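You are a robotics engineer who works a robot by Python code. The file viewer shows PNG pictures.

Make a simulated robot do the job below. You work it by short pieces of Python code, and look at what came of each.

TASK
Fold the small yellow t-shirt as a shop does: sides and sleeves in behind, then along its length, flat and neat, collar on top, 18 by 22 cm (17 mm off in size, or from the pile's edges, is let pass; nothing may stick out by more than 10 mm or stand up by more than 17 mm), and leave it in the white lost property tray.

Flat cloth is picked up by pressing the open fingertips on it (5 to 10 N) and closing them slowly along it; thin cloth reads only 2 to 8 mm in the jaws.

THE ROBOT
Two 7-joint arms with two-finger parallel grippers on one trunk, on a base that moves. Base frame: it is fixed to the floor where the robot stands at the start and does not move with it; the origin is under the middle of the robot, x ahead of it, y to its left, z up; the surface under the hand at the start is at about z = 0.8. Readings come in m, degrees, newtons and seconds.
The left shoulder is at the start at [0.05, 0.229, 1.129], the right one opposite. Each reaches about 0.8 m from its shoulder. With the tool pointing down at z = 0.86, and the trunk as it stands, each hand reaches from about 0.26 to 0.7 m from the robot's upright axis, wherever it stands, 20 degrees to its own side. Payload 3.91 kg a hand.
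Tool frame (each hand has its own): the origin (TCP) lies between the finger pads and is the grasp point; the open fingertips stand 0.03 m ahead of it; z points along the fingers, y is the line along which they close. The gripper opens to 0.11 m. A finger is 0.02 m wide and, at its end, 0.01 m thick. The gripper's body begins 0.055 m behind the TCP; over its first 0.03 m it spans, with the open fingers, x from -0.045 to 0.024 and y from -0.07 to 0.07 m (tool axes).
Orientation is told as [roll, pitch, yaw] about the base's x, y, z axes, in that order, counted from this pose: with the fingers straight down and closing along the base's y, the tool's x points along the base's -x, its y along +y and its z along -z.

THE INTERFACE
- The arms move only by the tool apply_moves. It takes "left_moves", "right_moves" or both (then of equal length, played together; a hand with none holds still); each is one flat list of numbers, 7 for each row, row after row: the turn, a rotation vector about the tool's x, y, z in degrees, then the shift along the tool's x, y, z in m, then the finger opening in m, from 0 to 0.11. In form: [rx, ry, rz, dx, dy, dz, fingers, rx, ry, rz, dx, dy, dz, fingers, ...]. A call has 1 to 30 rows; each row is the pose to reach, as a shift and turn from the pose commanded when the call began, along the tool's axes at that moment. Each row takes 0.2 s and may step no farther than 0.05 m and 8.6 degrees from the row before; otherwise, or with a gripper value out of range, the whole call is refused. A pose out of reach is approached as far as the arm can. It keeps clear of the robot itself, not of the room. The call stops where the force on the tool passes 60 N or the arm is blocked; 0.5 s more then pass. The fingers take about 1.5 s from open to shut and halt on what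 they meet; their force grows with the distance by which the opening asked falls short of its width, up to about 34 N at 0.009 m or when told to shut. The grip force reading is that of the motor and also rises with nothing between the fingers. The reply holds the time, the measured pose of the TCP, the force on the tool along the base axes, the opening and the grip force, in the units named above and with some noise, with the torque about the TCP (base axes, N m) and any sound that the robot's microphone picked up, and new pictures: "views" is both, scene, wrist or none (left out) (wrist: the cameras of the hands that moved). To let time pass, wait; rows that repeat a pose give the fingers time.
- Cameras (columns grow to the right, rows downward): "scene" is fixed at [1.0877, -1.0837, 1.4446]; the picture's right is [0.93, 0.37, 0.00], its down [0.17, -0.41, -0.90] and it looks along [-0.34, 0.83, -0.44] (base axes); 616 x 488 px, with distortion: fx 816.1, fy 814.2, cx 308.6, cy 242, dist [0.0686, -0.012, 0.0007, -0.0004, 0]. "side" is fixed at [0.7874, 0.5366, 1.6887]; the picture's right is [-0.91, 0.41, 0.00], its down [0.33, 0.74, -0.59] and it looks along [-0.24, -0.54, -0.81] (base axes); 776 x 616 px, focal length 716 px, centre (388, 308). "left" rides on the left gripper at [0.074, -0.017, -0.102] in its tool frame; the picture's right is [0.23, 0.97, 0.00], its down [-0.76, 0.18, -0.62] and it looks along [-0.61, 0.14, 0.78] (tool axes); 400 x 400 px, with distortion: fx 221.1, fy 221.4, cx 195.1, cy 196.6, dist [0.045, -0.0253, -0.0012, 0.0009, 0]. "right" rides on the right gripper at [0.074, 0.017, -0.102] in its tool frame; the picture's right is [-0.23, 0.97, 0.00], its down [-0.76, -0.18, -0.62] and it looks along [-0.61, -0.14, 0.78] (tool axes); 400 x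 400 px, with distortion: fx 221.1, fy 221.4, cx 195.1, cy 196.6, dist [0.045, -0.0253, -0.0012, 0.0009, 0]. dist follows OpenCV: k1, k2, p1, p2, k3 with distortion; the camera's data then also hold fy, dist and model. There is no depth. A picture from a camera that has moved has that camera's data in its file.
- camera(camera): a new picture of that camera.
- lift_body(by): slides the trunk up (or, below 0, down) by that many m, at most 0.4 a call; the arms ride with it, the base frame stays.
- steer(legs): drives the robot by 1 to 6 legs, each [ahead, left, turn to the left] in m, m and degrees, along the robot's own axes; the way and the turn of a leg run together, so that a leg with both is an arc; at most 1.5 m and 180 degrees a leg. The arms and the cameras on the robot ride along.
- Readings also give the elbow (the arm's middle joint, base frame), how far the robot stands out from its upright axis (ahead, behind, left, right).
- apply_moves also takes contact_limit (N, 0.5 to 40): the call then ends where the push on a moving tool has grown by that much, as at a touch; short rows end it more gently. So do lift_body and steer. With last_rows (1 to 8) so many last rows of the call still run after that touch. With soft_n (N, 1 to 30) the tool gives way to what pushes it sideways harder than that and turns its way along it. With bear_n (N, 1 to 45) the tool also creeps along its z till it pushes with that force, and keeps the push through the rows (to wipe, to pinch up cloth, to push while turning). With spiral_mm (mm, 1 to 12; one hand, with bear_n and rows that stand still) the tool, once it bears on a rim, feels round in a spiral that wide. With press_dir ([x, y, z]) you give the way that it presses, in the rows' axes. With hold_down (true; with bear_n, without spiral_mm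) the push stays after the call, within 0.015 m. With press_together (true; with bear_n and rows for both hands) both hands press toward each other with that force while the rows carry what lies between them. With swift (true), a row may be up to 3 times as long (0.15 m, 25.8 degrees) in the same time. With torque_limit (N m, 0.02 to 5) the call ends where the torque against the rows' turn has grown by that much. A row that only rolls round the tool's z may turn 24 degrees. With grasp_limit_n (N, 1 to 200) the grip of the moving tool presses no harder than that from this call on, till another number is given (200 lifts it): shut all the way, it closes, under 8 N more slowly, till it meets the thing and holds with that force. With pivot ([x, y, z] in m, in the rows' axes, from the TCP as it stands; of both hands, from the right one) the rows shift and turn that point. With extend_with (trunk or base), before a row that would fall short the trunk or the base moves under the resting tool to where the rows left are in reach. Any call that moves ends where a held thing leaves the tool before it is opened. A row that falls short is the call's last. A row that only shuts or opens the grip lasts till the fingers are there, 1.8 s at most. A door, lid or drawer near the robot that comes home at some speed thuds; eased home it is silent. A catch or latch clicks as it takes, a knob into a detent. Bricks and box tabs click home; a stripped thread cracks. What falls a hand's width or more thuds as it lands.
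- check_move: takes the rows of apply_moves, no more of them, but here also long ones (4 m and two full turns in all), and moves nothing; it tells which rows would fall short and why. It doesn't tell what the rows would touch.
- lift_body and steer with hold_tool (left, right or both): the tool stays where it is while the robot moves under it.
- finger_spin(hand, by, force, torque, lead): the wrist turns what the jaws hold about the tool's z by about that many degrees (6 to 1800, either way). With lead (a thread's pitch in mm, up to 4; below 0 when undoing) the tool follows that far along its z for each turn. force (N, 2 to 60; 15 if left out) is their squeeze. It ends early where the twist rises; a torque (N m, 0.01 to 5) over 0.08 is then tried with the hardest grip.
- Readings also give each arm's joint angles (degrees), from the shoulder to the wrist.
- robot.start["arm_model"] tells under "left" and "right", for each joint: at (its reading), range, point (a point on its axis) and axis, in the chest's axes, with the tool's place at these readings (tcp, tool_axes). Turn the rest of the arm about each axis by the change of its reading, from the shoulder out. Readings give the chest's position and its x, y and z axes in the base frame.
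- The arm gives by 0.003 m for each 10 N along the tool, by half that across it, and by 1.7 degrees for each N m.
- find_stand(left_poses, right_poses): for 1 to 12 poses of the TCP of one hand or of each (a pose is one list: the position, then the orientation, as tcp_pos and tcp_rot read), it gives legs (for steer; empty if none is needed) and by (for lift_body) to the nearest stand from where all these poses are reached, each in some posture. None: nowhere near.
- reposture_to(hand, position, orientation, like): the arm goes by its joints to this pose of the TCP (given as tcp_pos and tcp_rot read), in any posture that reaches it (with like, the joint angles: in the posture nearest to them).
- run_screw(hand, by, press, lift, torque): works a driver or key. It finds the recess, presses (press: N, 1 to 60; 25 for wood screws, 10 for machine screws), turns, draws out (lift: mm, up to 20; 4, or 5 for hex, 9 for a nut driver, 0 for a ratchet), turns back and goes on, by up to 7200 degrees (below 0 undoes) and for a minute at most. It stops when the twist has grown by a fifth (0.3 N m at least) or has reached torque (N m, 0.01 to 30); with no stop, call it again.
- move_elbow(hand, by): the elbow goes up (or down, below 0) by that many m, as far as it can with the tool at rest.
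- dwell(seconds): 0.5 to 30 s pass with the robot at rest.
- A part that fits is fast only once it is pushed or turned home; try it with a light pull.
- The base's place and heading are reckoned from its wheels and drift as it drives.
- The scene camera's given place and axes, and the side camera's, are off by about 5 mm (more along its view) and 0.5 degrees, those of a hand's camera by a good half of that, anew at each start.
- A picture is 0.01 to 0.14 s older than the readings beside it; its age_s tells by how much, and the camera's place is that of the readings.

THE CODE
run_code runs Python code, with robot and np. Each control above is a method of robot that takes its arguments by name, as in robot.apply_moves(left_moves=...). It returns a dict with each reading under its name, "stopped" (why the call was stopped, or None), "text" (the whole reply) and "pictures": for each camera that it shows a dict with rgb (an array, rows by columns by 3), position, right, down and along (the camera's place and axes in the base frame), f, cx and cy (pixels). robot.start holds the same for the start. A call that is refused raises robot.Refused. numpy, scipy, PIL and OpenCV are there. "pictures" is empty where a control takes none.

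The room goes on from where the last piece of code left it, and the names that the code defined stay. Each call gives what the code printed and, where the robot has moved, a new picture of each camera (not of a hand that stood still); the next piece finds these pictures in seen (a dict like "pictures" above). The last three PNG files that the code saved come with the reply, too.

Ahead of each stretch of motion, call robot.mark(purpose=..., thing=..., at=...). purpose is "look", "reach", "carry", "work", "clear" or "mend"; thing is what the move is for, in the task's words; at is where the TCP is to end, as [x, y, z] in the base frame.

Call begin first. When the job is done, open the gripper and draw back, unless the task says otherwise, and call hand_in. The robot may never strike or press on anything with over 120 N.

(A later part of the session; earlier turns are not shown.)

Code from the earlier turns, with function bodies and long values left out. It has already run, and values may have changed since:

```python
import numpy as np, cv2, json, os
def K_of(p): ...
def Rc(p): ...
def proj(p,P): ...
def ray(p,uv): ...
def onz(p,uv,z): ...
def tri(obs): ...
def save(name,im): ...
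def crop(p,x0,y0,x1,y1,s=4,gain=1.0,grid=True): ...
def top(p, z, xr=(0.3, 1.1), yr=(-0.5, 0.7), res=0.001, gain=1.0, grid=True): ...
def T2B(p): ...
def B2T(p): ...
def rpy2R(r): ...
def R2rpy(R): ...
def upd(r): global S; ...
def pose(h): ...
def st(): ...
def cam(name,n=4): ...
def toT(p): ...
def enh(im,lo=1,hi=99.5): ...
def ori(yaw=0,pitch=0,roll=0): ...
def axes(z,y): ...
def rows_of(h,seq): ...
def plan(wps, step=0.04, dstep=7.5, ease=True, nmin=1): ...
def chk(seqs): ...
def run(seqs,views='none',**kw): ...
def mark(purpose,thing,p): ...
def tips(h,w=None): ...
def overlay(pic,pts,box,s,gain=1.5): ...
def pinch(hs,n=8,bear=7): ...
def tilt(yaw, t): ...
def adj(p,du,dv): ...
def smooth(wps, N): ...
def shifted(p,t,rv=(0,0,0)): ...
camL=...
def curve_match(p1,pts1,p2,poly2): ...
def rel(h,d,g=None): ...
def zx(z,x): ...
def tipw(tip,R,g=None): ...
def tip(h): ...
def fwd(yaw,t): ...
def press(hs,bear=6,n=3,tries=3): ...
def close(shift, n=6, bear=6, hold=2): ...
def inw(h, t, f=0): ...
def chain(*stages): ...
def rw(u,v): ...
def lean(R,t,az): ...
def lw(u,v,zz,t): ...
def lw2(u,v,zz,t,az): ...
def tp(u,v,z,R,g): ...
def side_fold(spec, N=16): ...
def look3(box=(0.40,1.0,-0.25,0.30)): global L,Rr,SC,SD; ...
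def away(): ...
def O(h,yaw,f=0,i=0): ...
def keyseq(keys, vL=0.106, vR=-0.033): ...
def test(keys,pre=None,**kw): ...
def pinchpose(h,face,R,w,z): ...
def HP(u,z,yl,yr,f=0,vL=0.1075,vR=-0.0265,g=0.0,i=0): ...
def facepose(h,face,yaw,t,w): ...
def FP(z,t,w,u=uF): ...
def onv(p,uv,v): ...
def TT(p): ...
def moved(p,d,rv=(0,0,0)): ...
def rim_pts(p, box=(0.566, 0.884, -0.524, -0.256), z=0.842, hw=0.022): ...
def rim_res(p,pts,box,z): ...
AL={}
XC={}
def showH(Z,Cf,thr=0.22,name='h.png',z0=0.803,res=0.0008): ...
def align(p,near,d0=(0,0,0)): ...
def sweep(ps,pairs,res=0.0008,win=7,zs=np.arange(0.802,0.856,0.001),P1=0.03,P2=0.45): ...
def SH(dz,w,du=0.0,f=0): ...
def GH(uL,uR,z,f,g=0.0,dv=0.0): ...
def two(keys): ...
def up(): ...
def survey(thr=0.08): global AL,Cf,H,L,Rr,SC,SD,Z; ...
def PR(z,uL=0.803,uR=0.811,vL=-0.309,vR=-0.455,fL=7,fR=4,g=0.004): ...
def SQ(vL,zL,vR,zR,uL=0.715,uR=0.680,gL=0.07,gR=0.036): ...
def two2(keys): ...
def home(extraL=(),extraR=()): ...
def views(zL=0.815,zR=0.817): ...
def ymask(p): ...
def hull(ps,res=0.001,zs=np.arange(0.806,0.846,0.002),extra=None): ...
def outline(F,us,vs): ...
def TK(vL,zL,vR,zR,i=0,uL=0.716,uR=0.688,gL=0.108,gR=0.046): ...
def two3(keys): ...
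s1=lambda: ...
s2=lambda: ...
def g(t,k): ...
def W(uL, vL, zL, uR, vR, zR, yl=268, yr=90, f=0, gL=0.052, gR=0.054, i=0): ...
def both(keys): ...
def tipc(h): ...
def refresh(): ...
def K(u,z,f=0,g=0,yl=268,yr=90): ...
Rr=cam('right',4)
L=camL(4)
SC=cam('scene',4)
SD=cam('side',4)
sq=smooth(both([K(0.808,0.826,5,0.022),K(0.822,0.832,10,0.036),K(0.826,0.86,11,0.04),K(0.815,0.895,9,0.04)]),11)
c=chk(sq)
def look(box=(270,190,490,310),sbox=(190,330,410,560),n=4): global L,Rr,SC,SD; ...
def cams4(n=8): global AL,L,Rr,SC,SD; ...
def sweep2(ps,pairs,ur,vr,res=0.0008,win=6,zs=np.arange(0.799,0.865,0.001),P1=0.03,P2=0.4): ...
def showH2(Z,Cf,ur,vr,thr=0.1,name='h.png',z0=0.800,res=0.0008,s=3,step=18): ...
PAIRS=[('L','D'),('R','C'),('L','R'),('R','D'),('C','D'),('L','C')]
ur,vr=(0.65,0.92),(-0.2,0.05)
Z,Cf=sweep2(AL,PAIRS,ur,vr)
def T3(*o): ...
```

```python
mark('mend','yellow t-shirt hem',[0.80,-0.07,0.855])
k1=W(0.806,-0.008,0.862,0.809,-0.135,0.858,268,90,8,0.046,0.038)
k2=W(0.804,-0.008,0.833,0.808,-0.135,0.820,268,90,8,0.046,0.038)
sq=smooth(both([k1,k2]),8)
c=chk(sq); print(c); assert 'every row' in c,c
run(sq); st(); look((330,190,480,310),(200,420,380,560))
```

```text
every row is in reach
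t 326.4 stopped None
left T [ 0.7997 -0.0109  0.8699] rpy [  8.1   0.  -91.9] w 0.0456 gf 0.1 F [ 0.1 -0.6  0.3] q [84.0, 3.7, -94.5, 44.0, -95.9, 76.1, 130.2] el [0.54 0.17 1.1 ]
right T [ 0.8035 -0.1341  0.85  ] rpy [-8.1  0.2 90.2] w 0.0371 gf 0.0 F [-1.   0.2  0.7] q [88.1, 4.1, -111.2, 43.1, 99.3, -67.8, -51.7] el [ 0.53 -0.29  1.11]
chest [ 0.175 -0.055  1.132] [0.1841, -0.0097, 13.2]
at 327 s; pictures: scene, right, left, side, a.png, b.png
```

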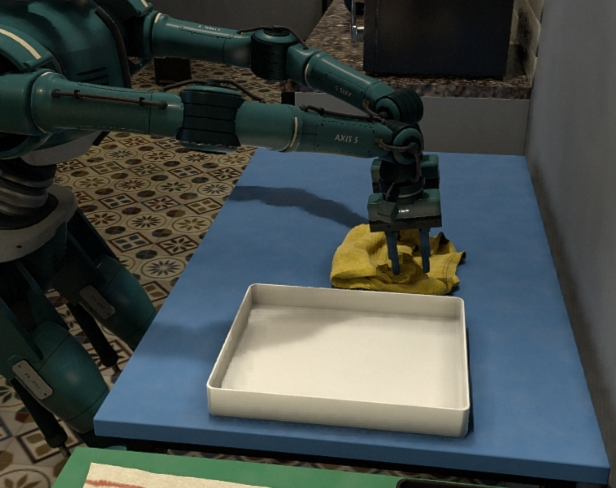

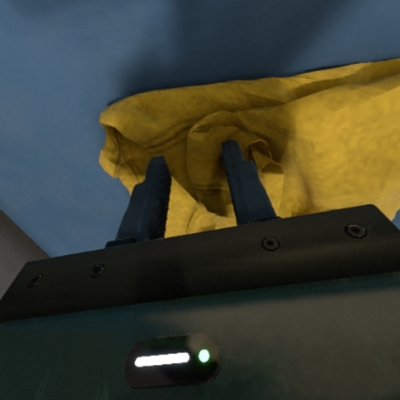

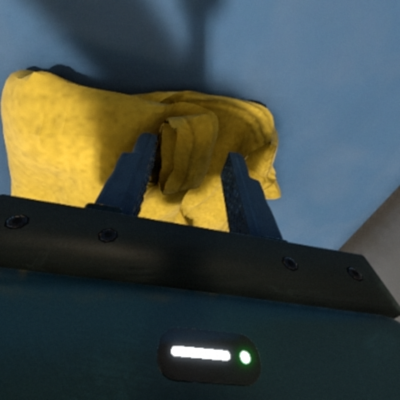

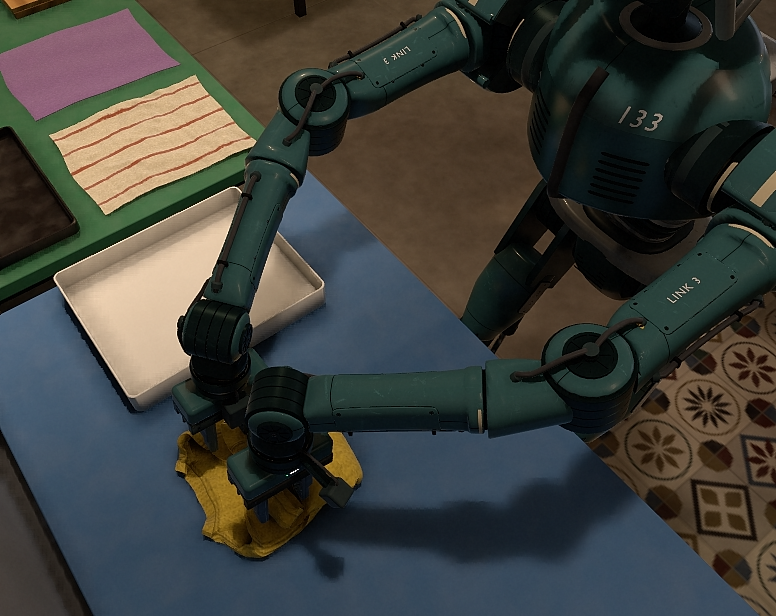

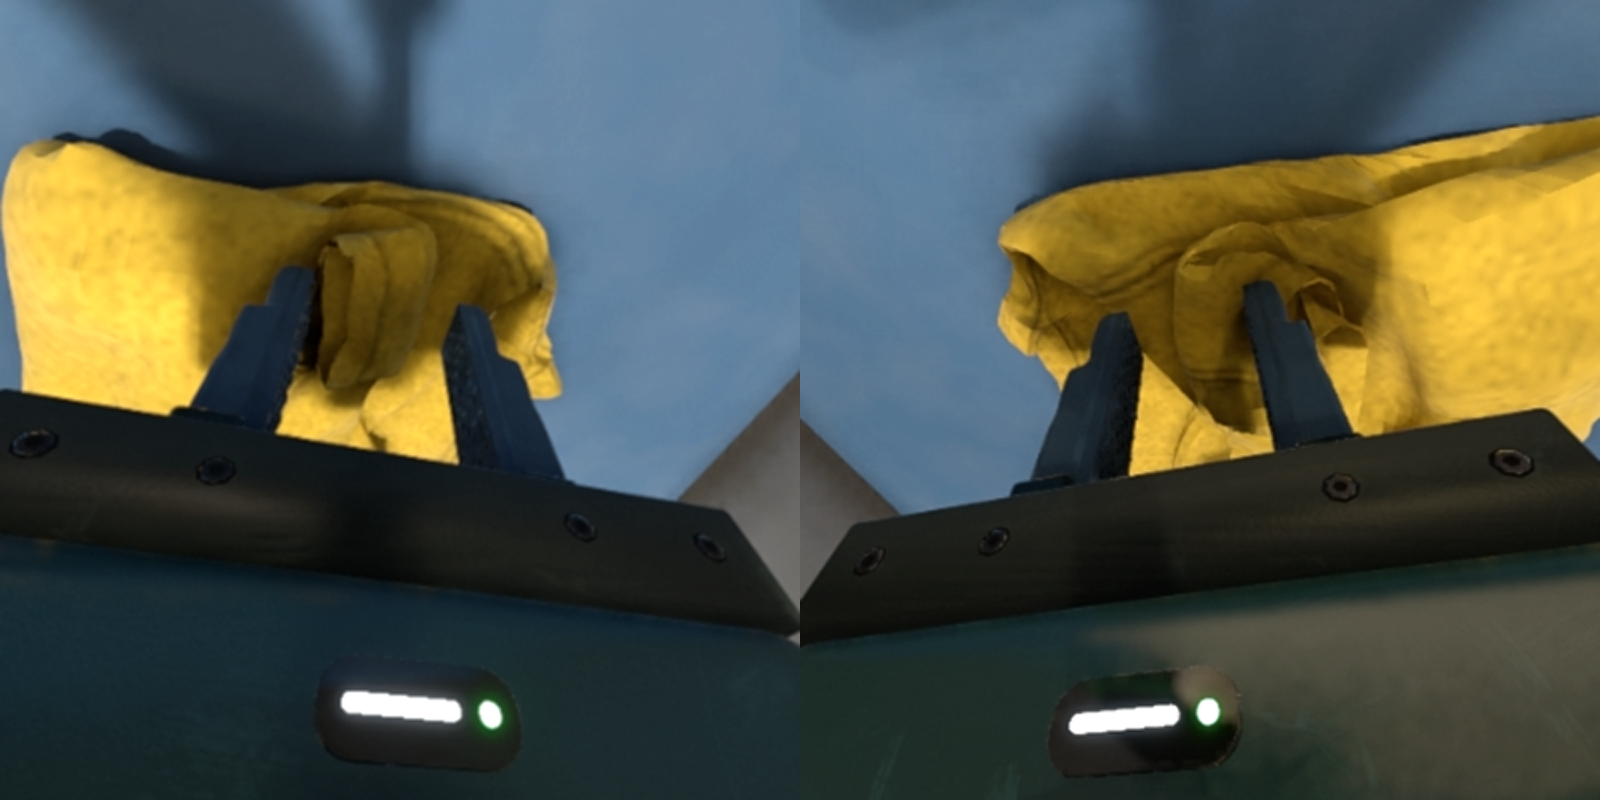

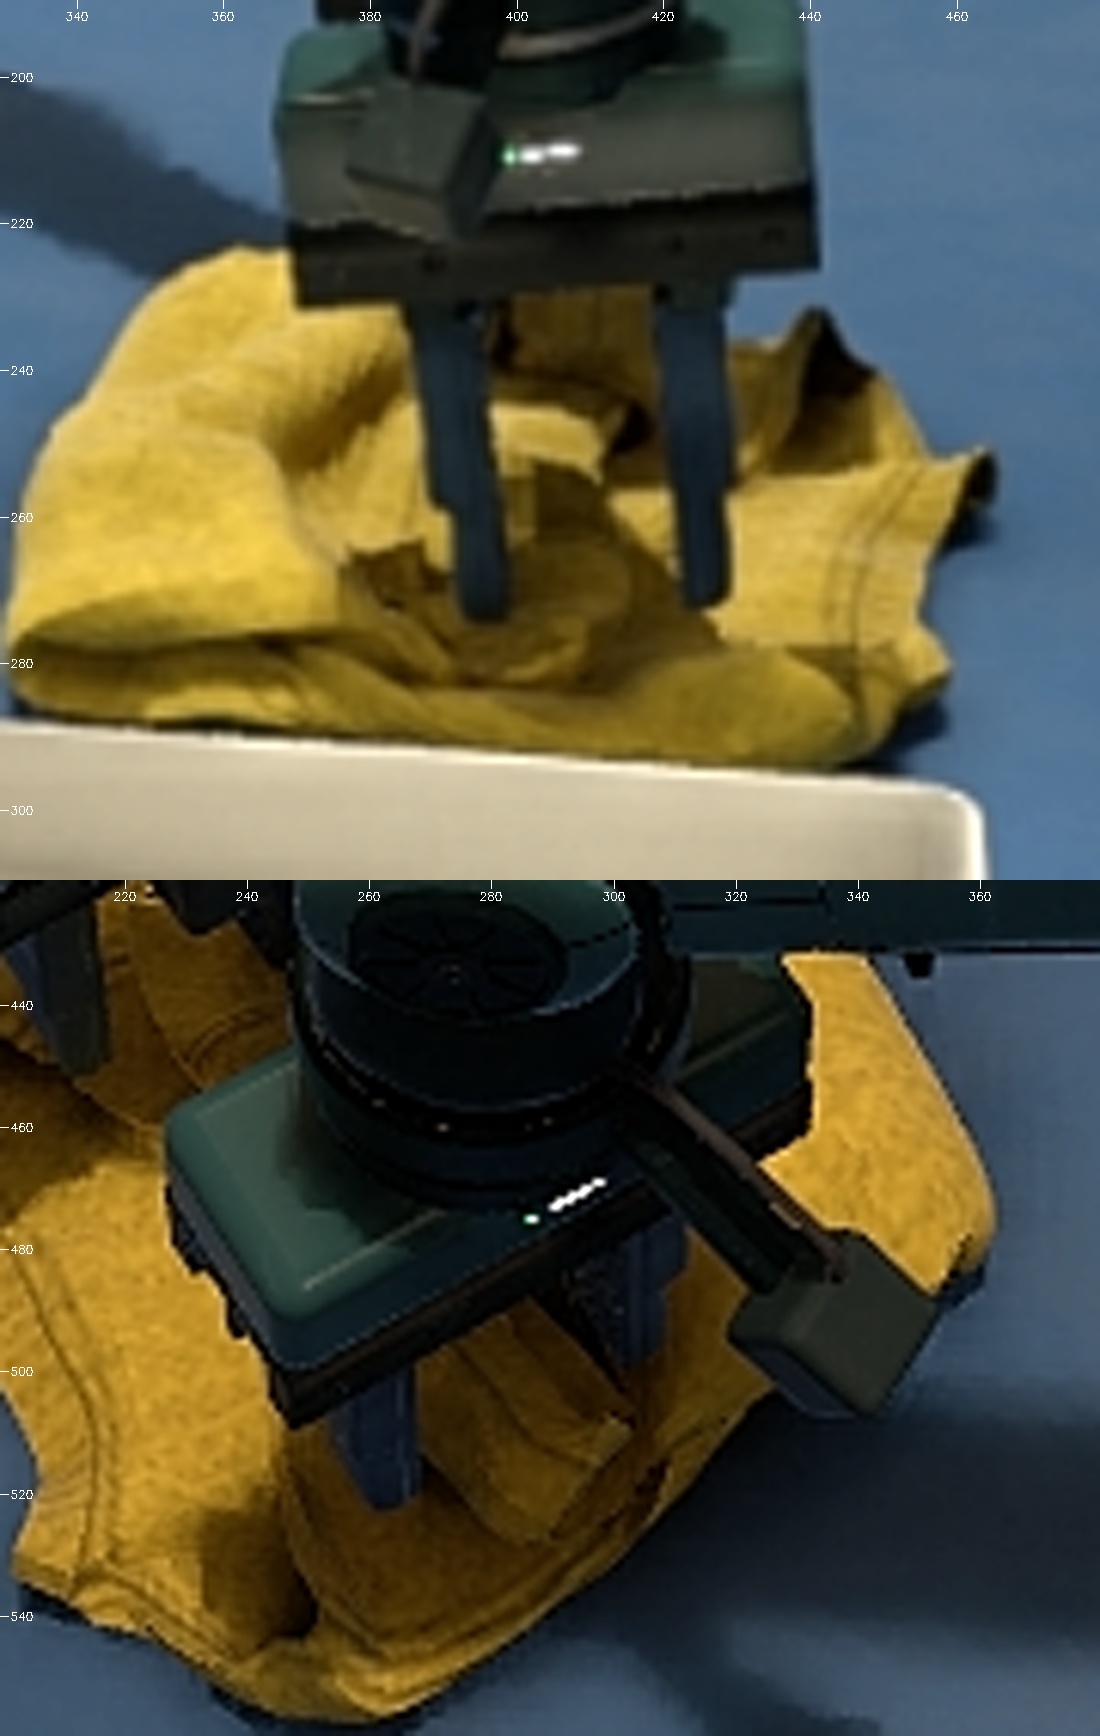

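```python
mark('mend','yellow t-shirt hem',[0.77,-0.07,0.91])
ks=[W(0.803,-0.008,0.827,0.808,-0.135,0.816,268,90,8,0.044,0.038)]
for s in (0.8,0.6,0.4,0.2,0.0,0.0,0.0):
    ks.append(W(0.787+0.016*s,-0.008,0.825,0.793+0.015*s,-0.135,0.8145,268,90,6+2*s,0.044*s,0.038*s))
run(both(ks)); st()
sq=smooth(both([W(0.783,-0.008,0.85,0.787,-0.135,0.845,268,90,6,0,0),W(0.77,-0.008,0.88,0.772,-0.135,0.878,268,90,6,0,0)]),6)
run(sq); st(); look((320,180,480,310),(200,400,380,560))
```

```text
t 328.4 stopped None
left T [ 0.7836 -0.0108  0.8618] rpy [  6.4   0.  -91.9] w 0.0039 gf 24.8 F [ 0.4 -0.6  0.5] q [83.4, 5.7, -94.8, 48.7, -95.7, 76.9, 132.9] el [0.54 0.18 1.1 ]
right T [ 0.7896 -0.1347  0.8447] rpy [-6.1  0.  90.1] w 0.0023 gf 25.1 F [0.3 0.4 1.6] q [88.0, 5.8, -110.9, 46.8, 99.3, -68.8, -50.0] el [ 0.53 -0.3   1.12]
chest [ 0.175 -0.055  1.132] [0.1841, -0.0097, 13.2]
t 330.0 stopped None
left T [ 0.7666 -0.0111  0.9172] rpy [  6.   0. -92.] w 0.0039 gf 24.2 F [ 0.2 -0.6  0.2] q [88.9, 9.9, -93.0, 58.6, -93.7, 82.7, 137.8] el [0.54 0.2  1.12]
right T [ 0.7686 -0.1348  0.908 ] rpy [-6.   0.1 90.1] w 0.0023 gf 25.4 F [-0.7  0.3 -0.2] q [97.1, 11.1, -111.3, 60.1, 101.9, -72.4, -43.8] el [ 0.53 -0.33  1.16]
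chest [ 0.175 -0.055  1.13 ] [0.1841, -0.0097, 13.2]
at 330 s; pictures: scene, right, left, side, a.png, b.png
```

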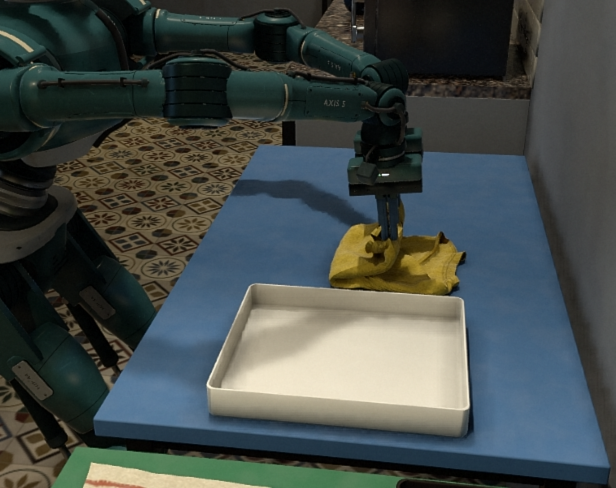

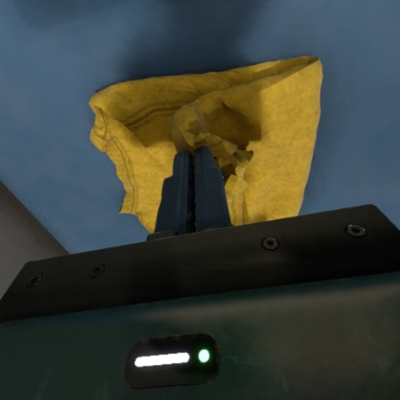

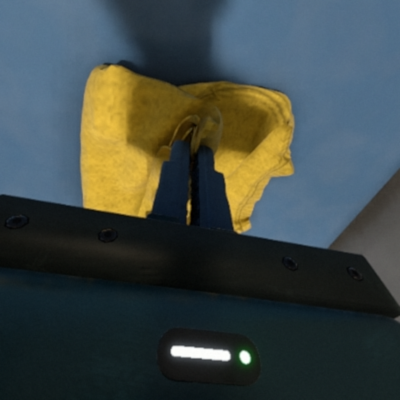

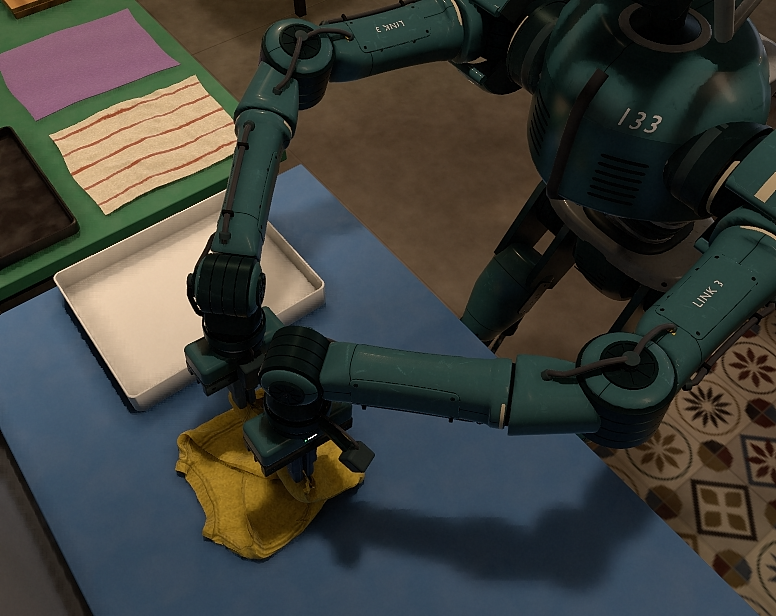

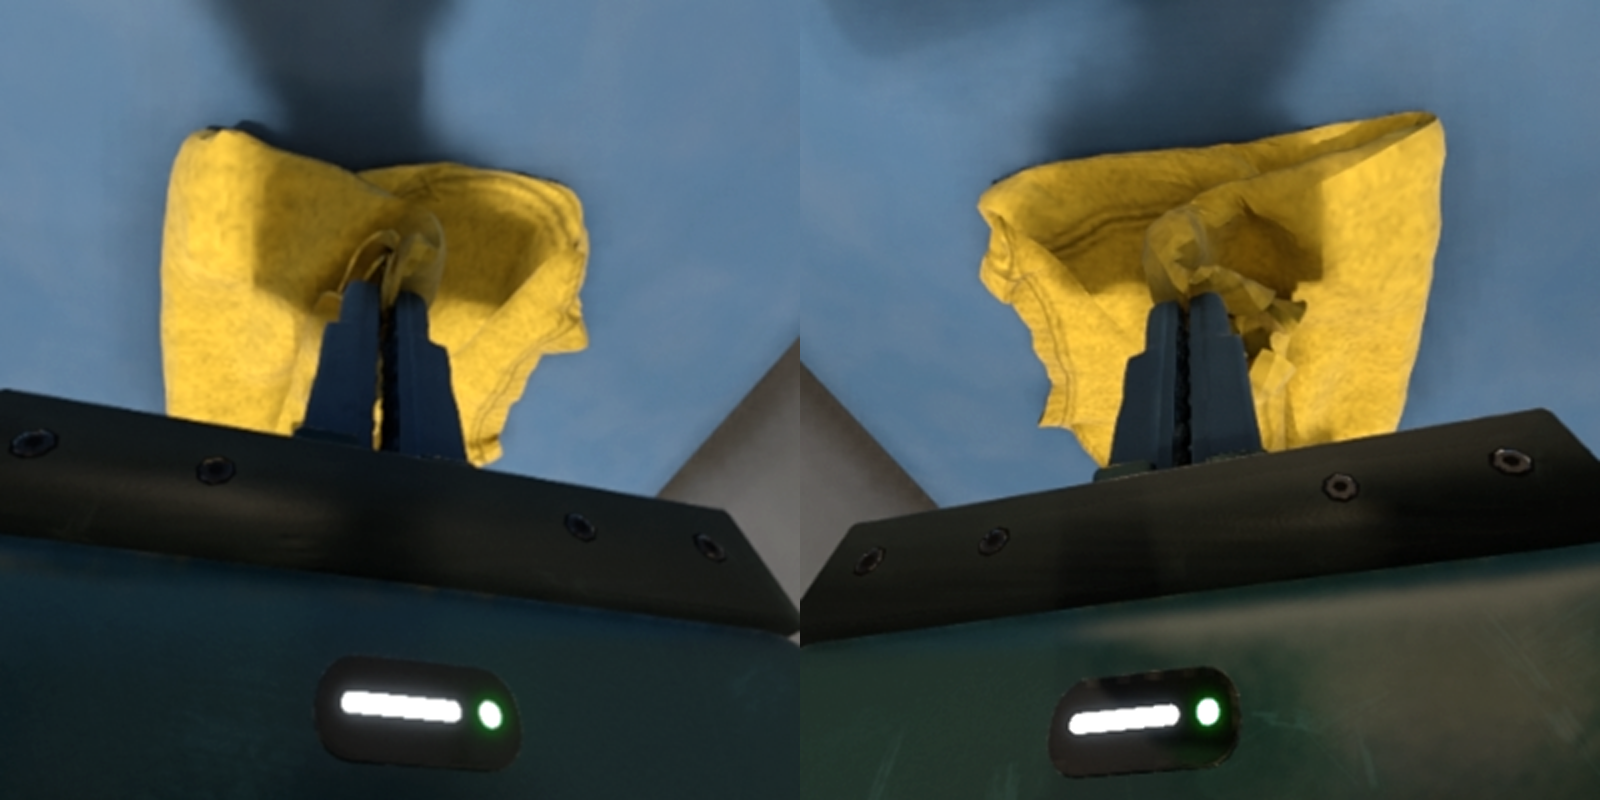

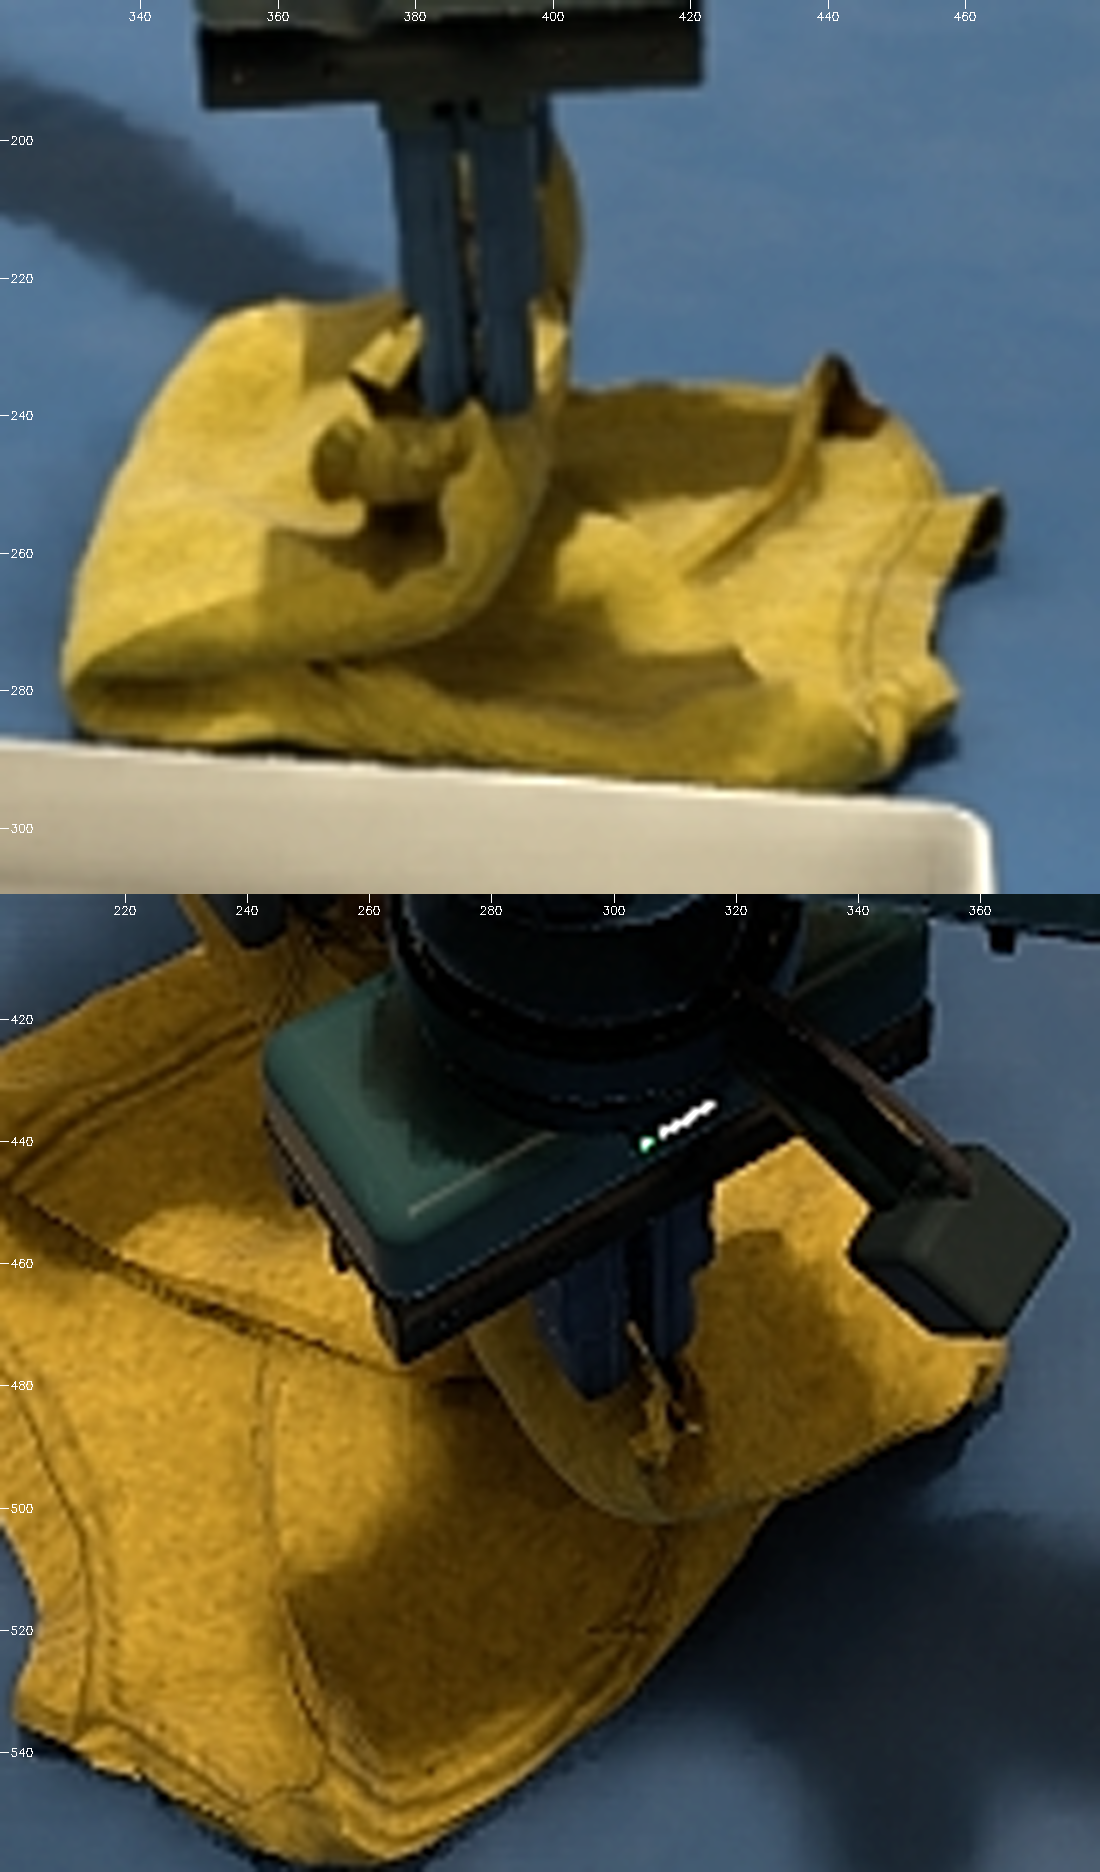

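```python
mark('mend','yellow t-shirt hem',[0.53,-0.07,0.915])
def KH(u,z,f,yl,yr,g=0,vL=-0.008,vR=-0.137,du=0.008): return W(u-du,vL,z,u,vR,z,yl,yr,f,g,g)
sq=smooth(both([KH(0.73,0.925,2,268,90,du=0.003),KH(0.665,0.942,-6,267,91),KH(0.595,0.925,-14,265,94),KH(0.535,0.888,-20,262,97)]),16)
c=chk(sq); print(c); assert 'every row' in c,c
run(sq); st(); look((190,150,480,310),(190,280,520,570))
```

```text
every row is in reach
t 333.9 stopped None
left T [ 0.5377 -0.0113  0.9223] rpy [-19.8  -2.6 -97.4] w 0.0039 gf 24.6 F [ 0.3 -0.5  0.3] q [85.1, 23.8, -89.5, 100.9, -75.2, 93.7, 160.4] el [0.52 0.28 1.11]
right T [ 0.5449 -0.1365  0.9163] rpy [20.1 -2.4 96.5] w 0.0023 gf 24.6 F [-0.4  0.3  0.1] q [100.7, 25.9, -109.7, 101.6, 116.3, -80.4, -28.9] el [ 0.5  -0.41  1.18]
chest [ 0.175 -0.055  1.131] [0.1841, -0.0097, 13.2]
at 334 s; pictures: scene, right, left, side, a.png, b.png
```

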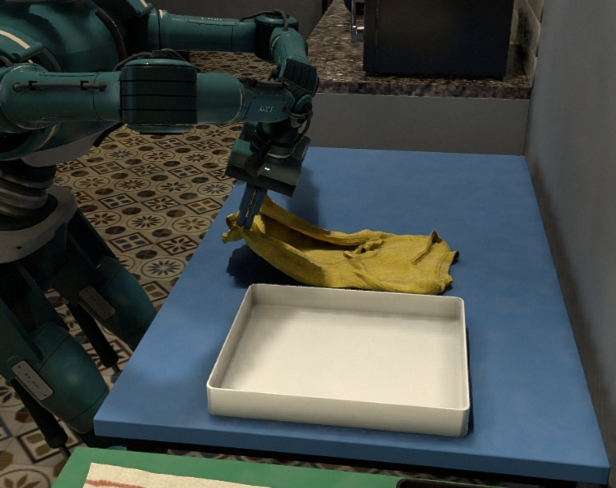

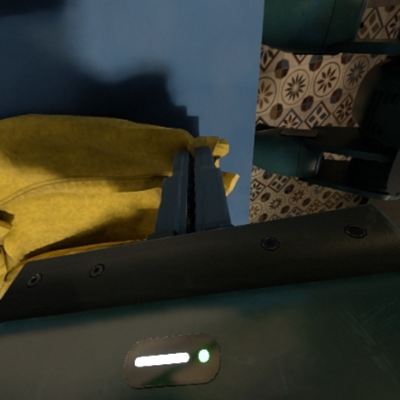

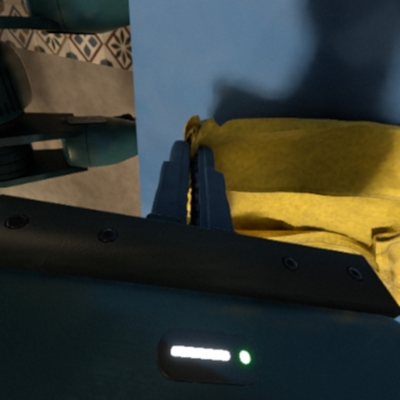

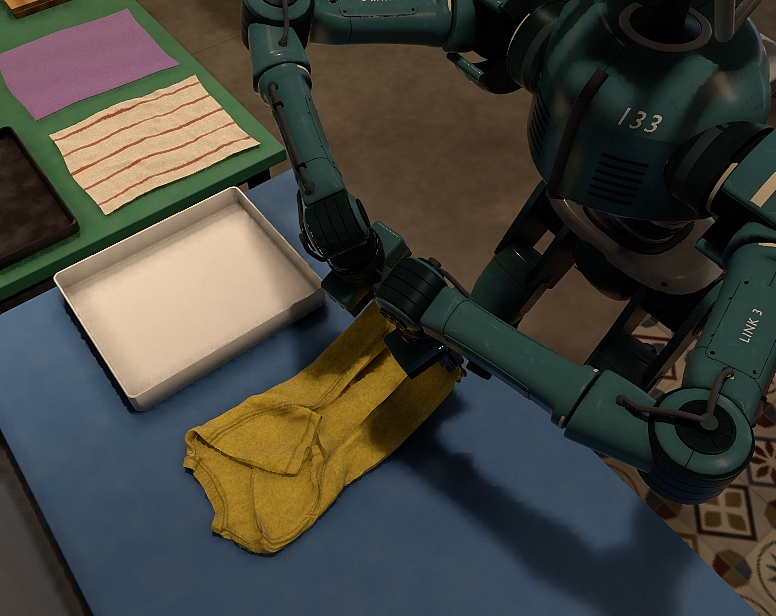

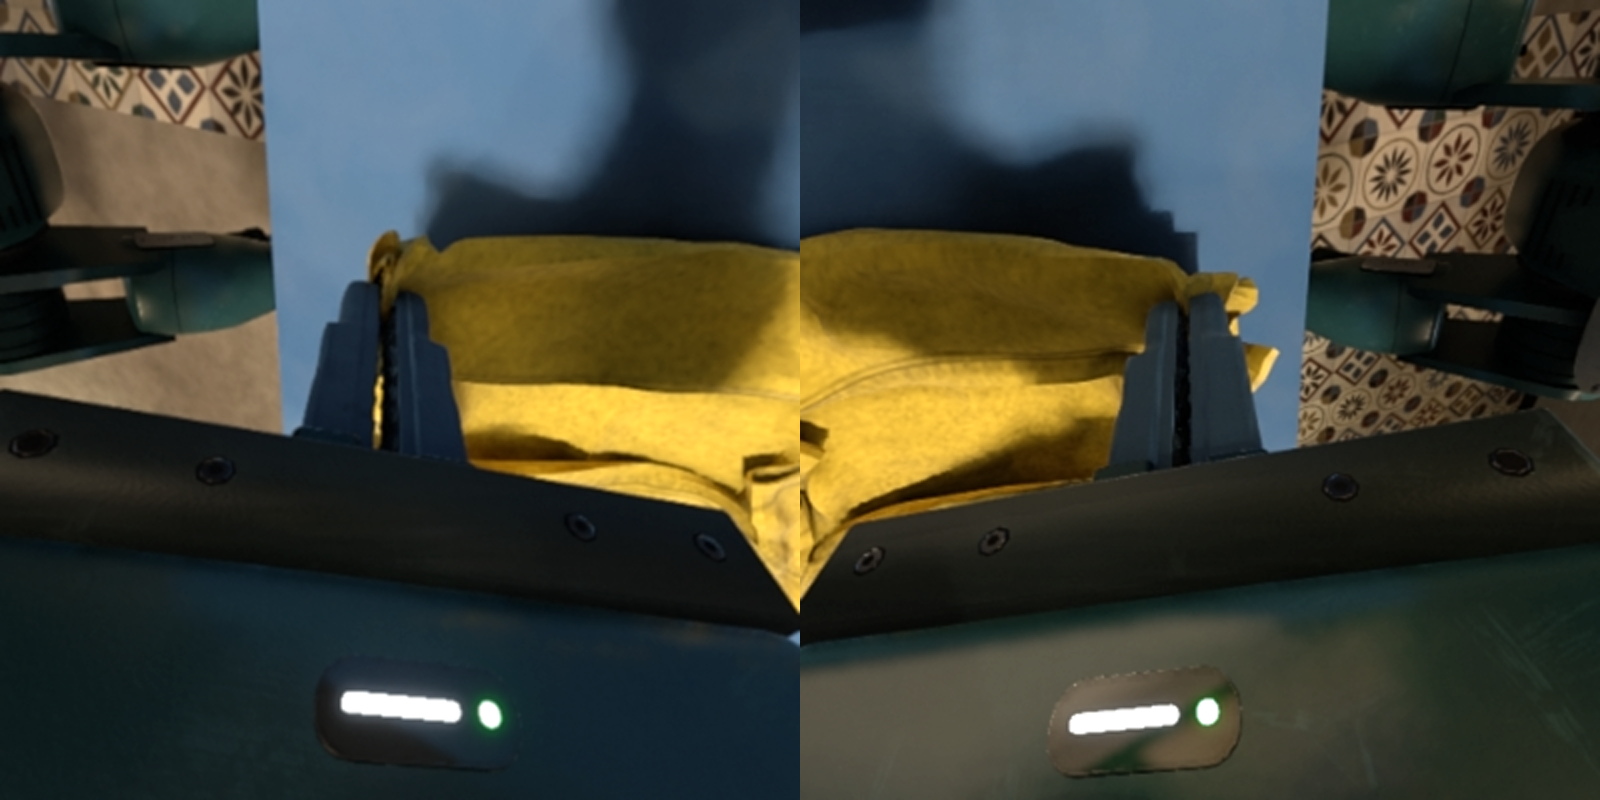

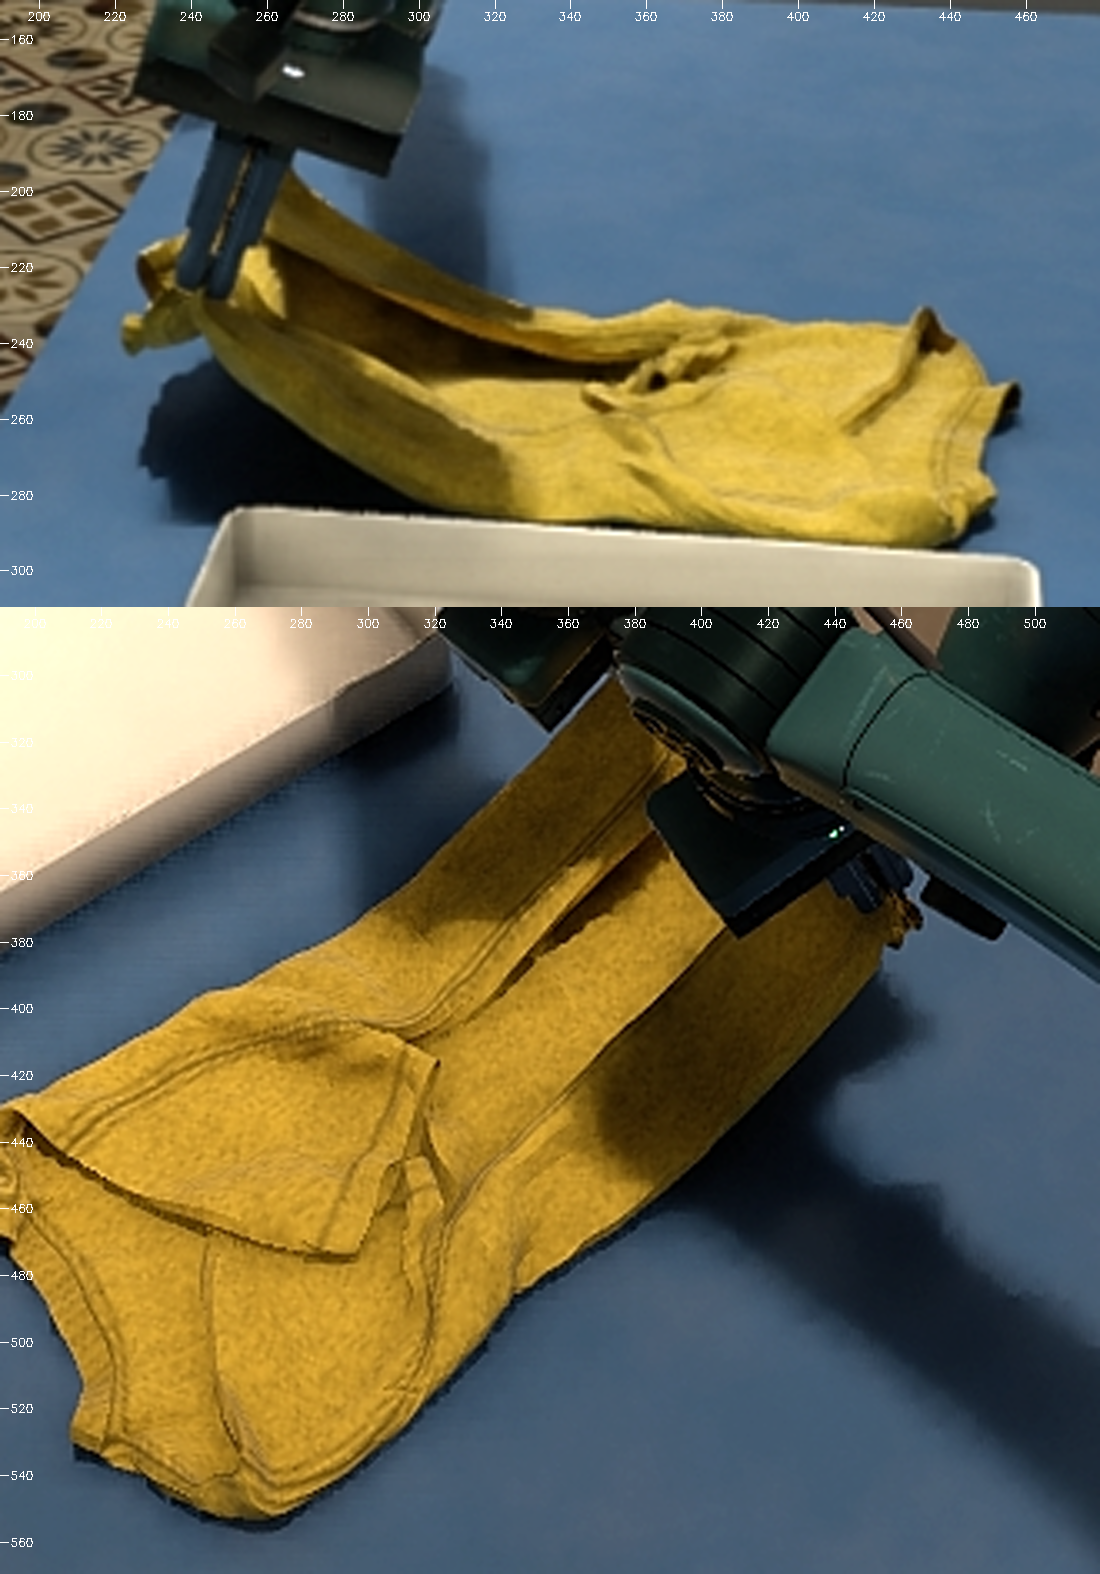

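```python
mark('mend','yellow t-shirt hem',[0.50,-0.07,0.845])
sq=chain(lambda: smooth(both([KH(0.508,0.858,-19,260,99,du=0.012),KH(0.494,0.83,-17,258,101,du=0.016),KH(0.490,0.815,-15,257,102,du=0.018)]),8),
         lambda: smooth(both([KH(0.488,0.817,-15,257,102,0.02,du=0.018),KH(0.487,0.826,-15,257,102,0.03,du=0.018),KH(0.50,0.87,-12,257,102,0.032,0.003,-0.148,du=0.012),KH(0.53,0.93,-5,255,104,0.032,0.025,-0.17,du=0.0)]),12))
c=chk(sq); print(c); assert 'every row' in c,c
run(sq); st(); cams4()
def tops(z=0.808,ur=(0.42,0.91),vr=(-0.215,0.065),res=0.0005,ks='DLR',name='a.png'):
    G={'D':1.35,'L':1.15,'R':1.45,'C':1.3}
    ims=[top(AL[k],z,ur,vr,res,G[k]) for k in ks]; save(name,np.hstack(ims))
tops(); save('b.png',crop(SC,190,190,480,310,5,1.3))
```

```text
every row is in reach
t 338.6 stopped None
left T [0.533  0.0224 0.966 ] rpy [  -4.7   -1.2 -104.8] w 0.0304 gf 0.0 F [ 0.5 -0.5  0.3] q [91.7, 32.2, -87.5, 116.2, -82.4, 92.9, 160.1] el [0.5  0.32 1.14]
right T [ 0.5325 -0.1695  0.9595] rpy [  5.   -1.1 103.9] w 0.03 gf 0.2 F [-0.7  0.3 -0.2] q [109.3, 35.6, -108.4, 118.3, 105.9, -78.0, -26.7] el [ 0.47 -0.45  1.21]
chest [ 0.175 -0.055  1.133] [0.1841, -0.0097, 13.2]
at 339 s; pictures: scene, right, left, side, a.png, b.png
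```

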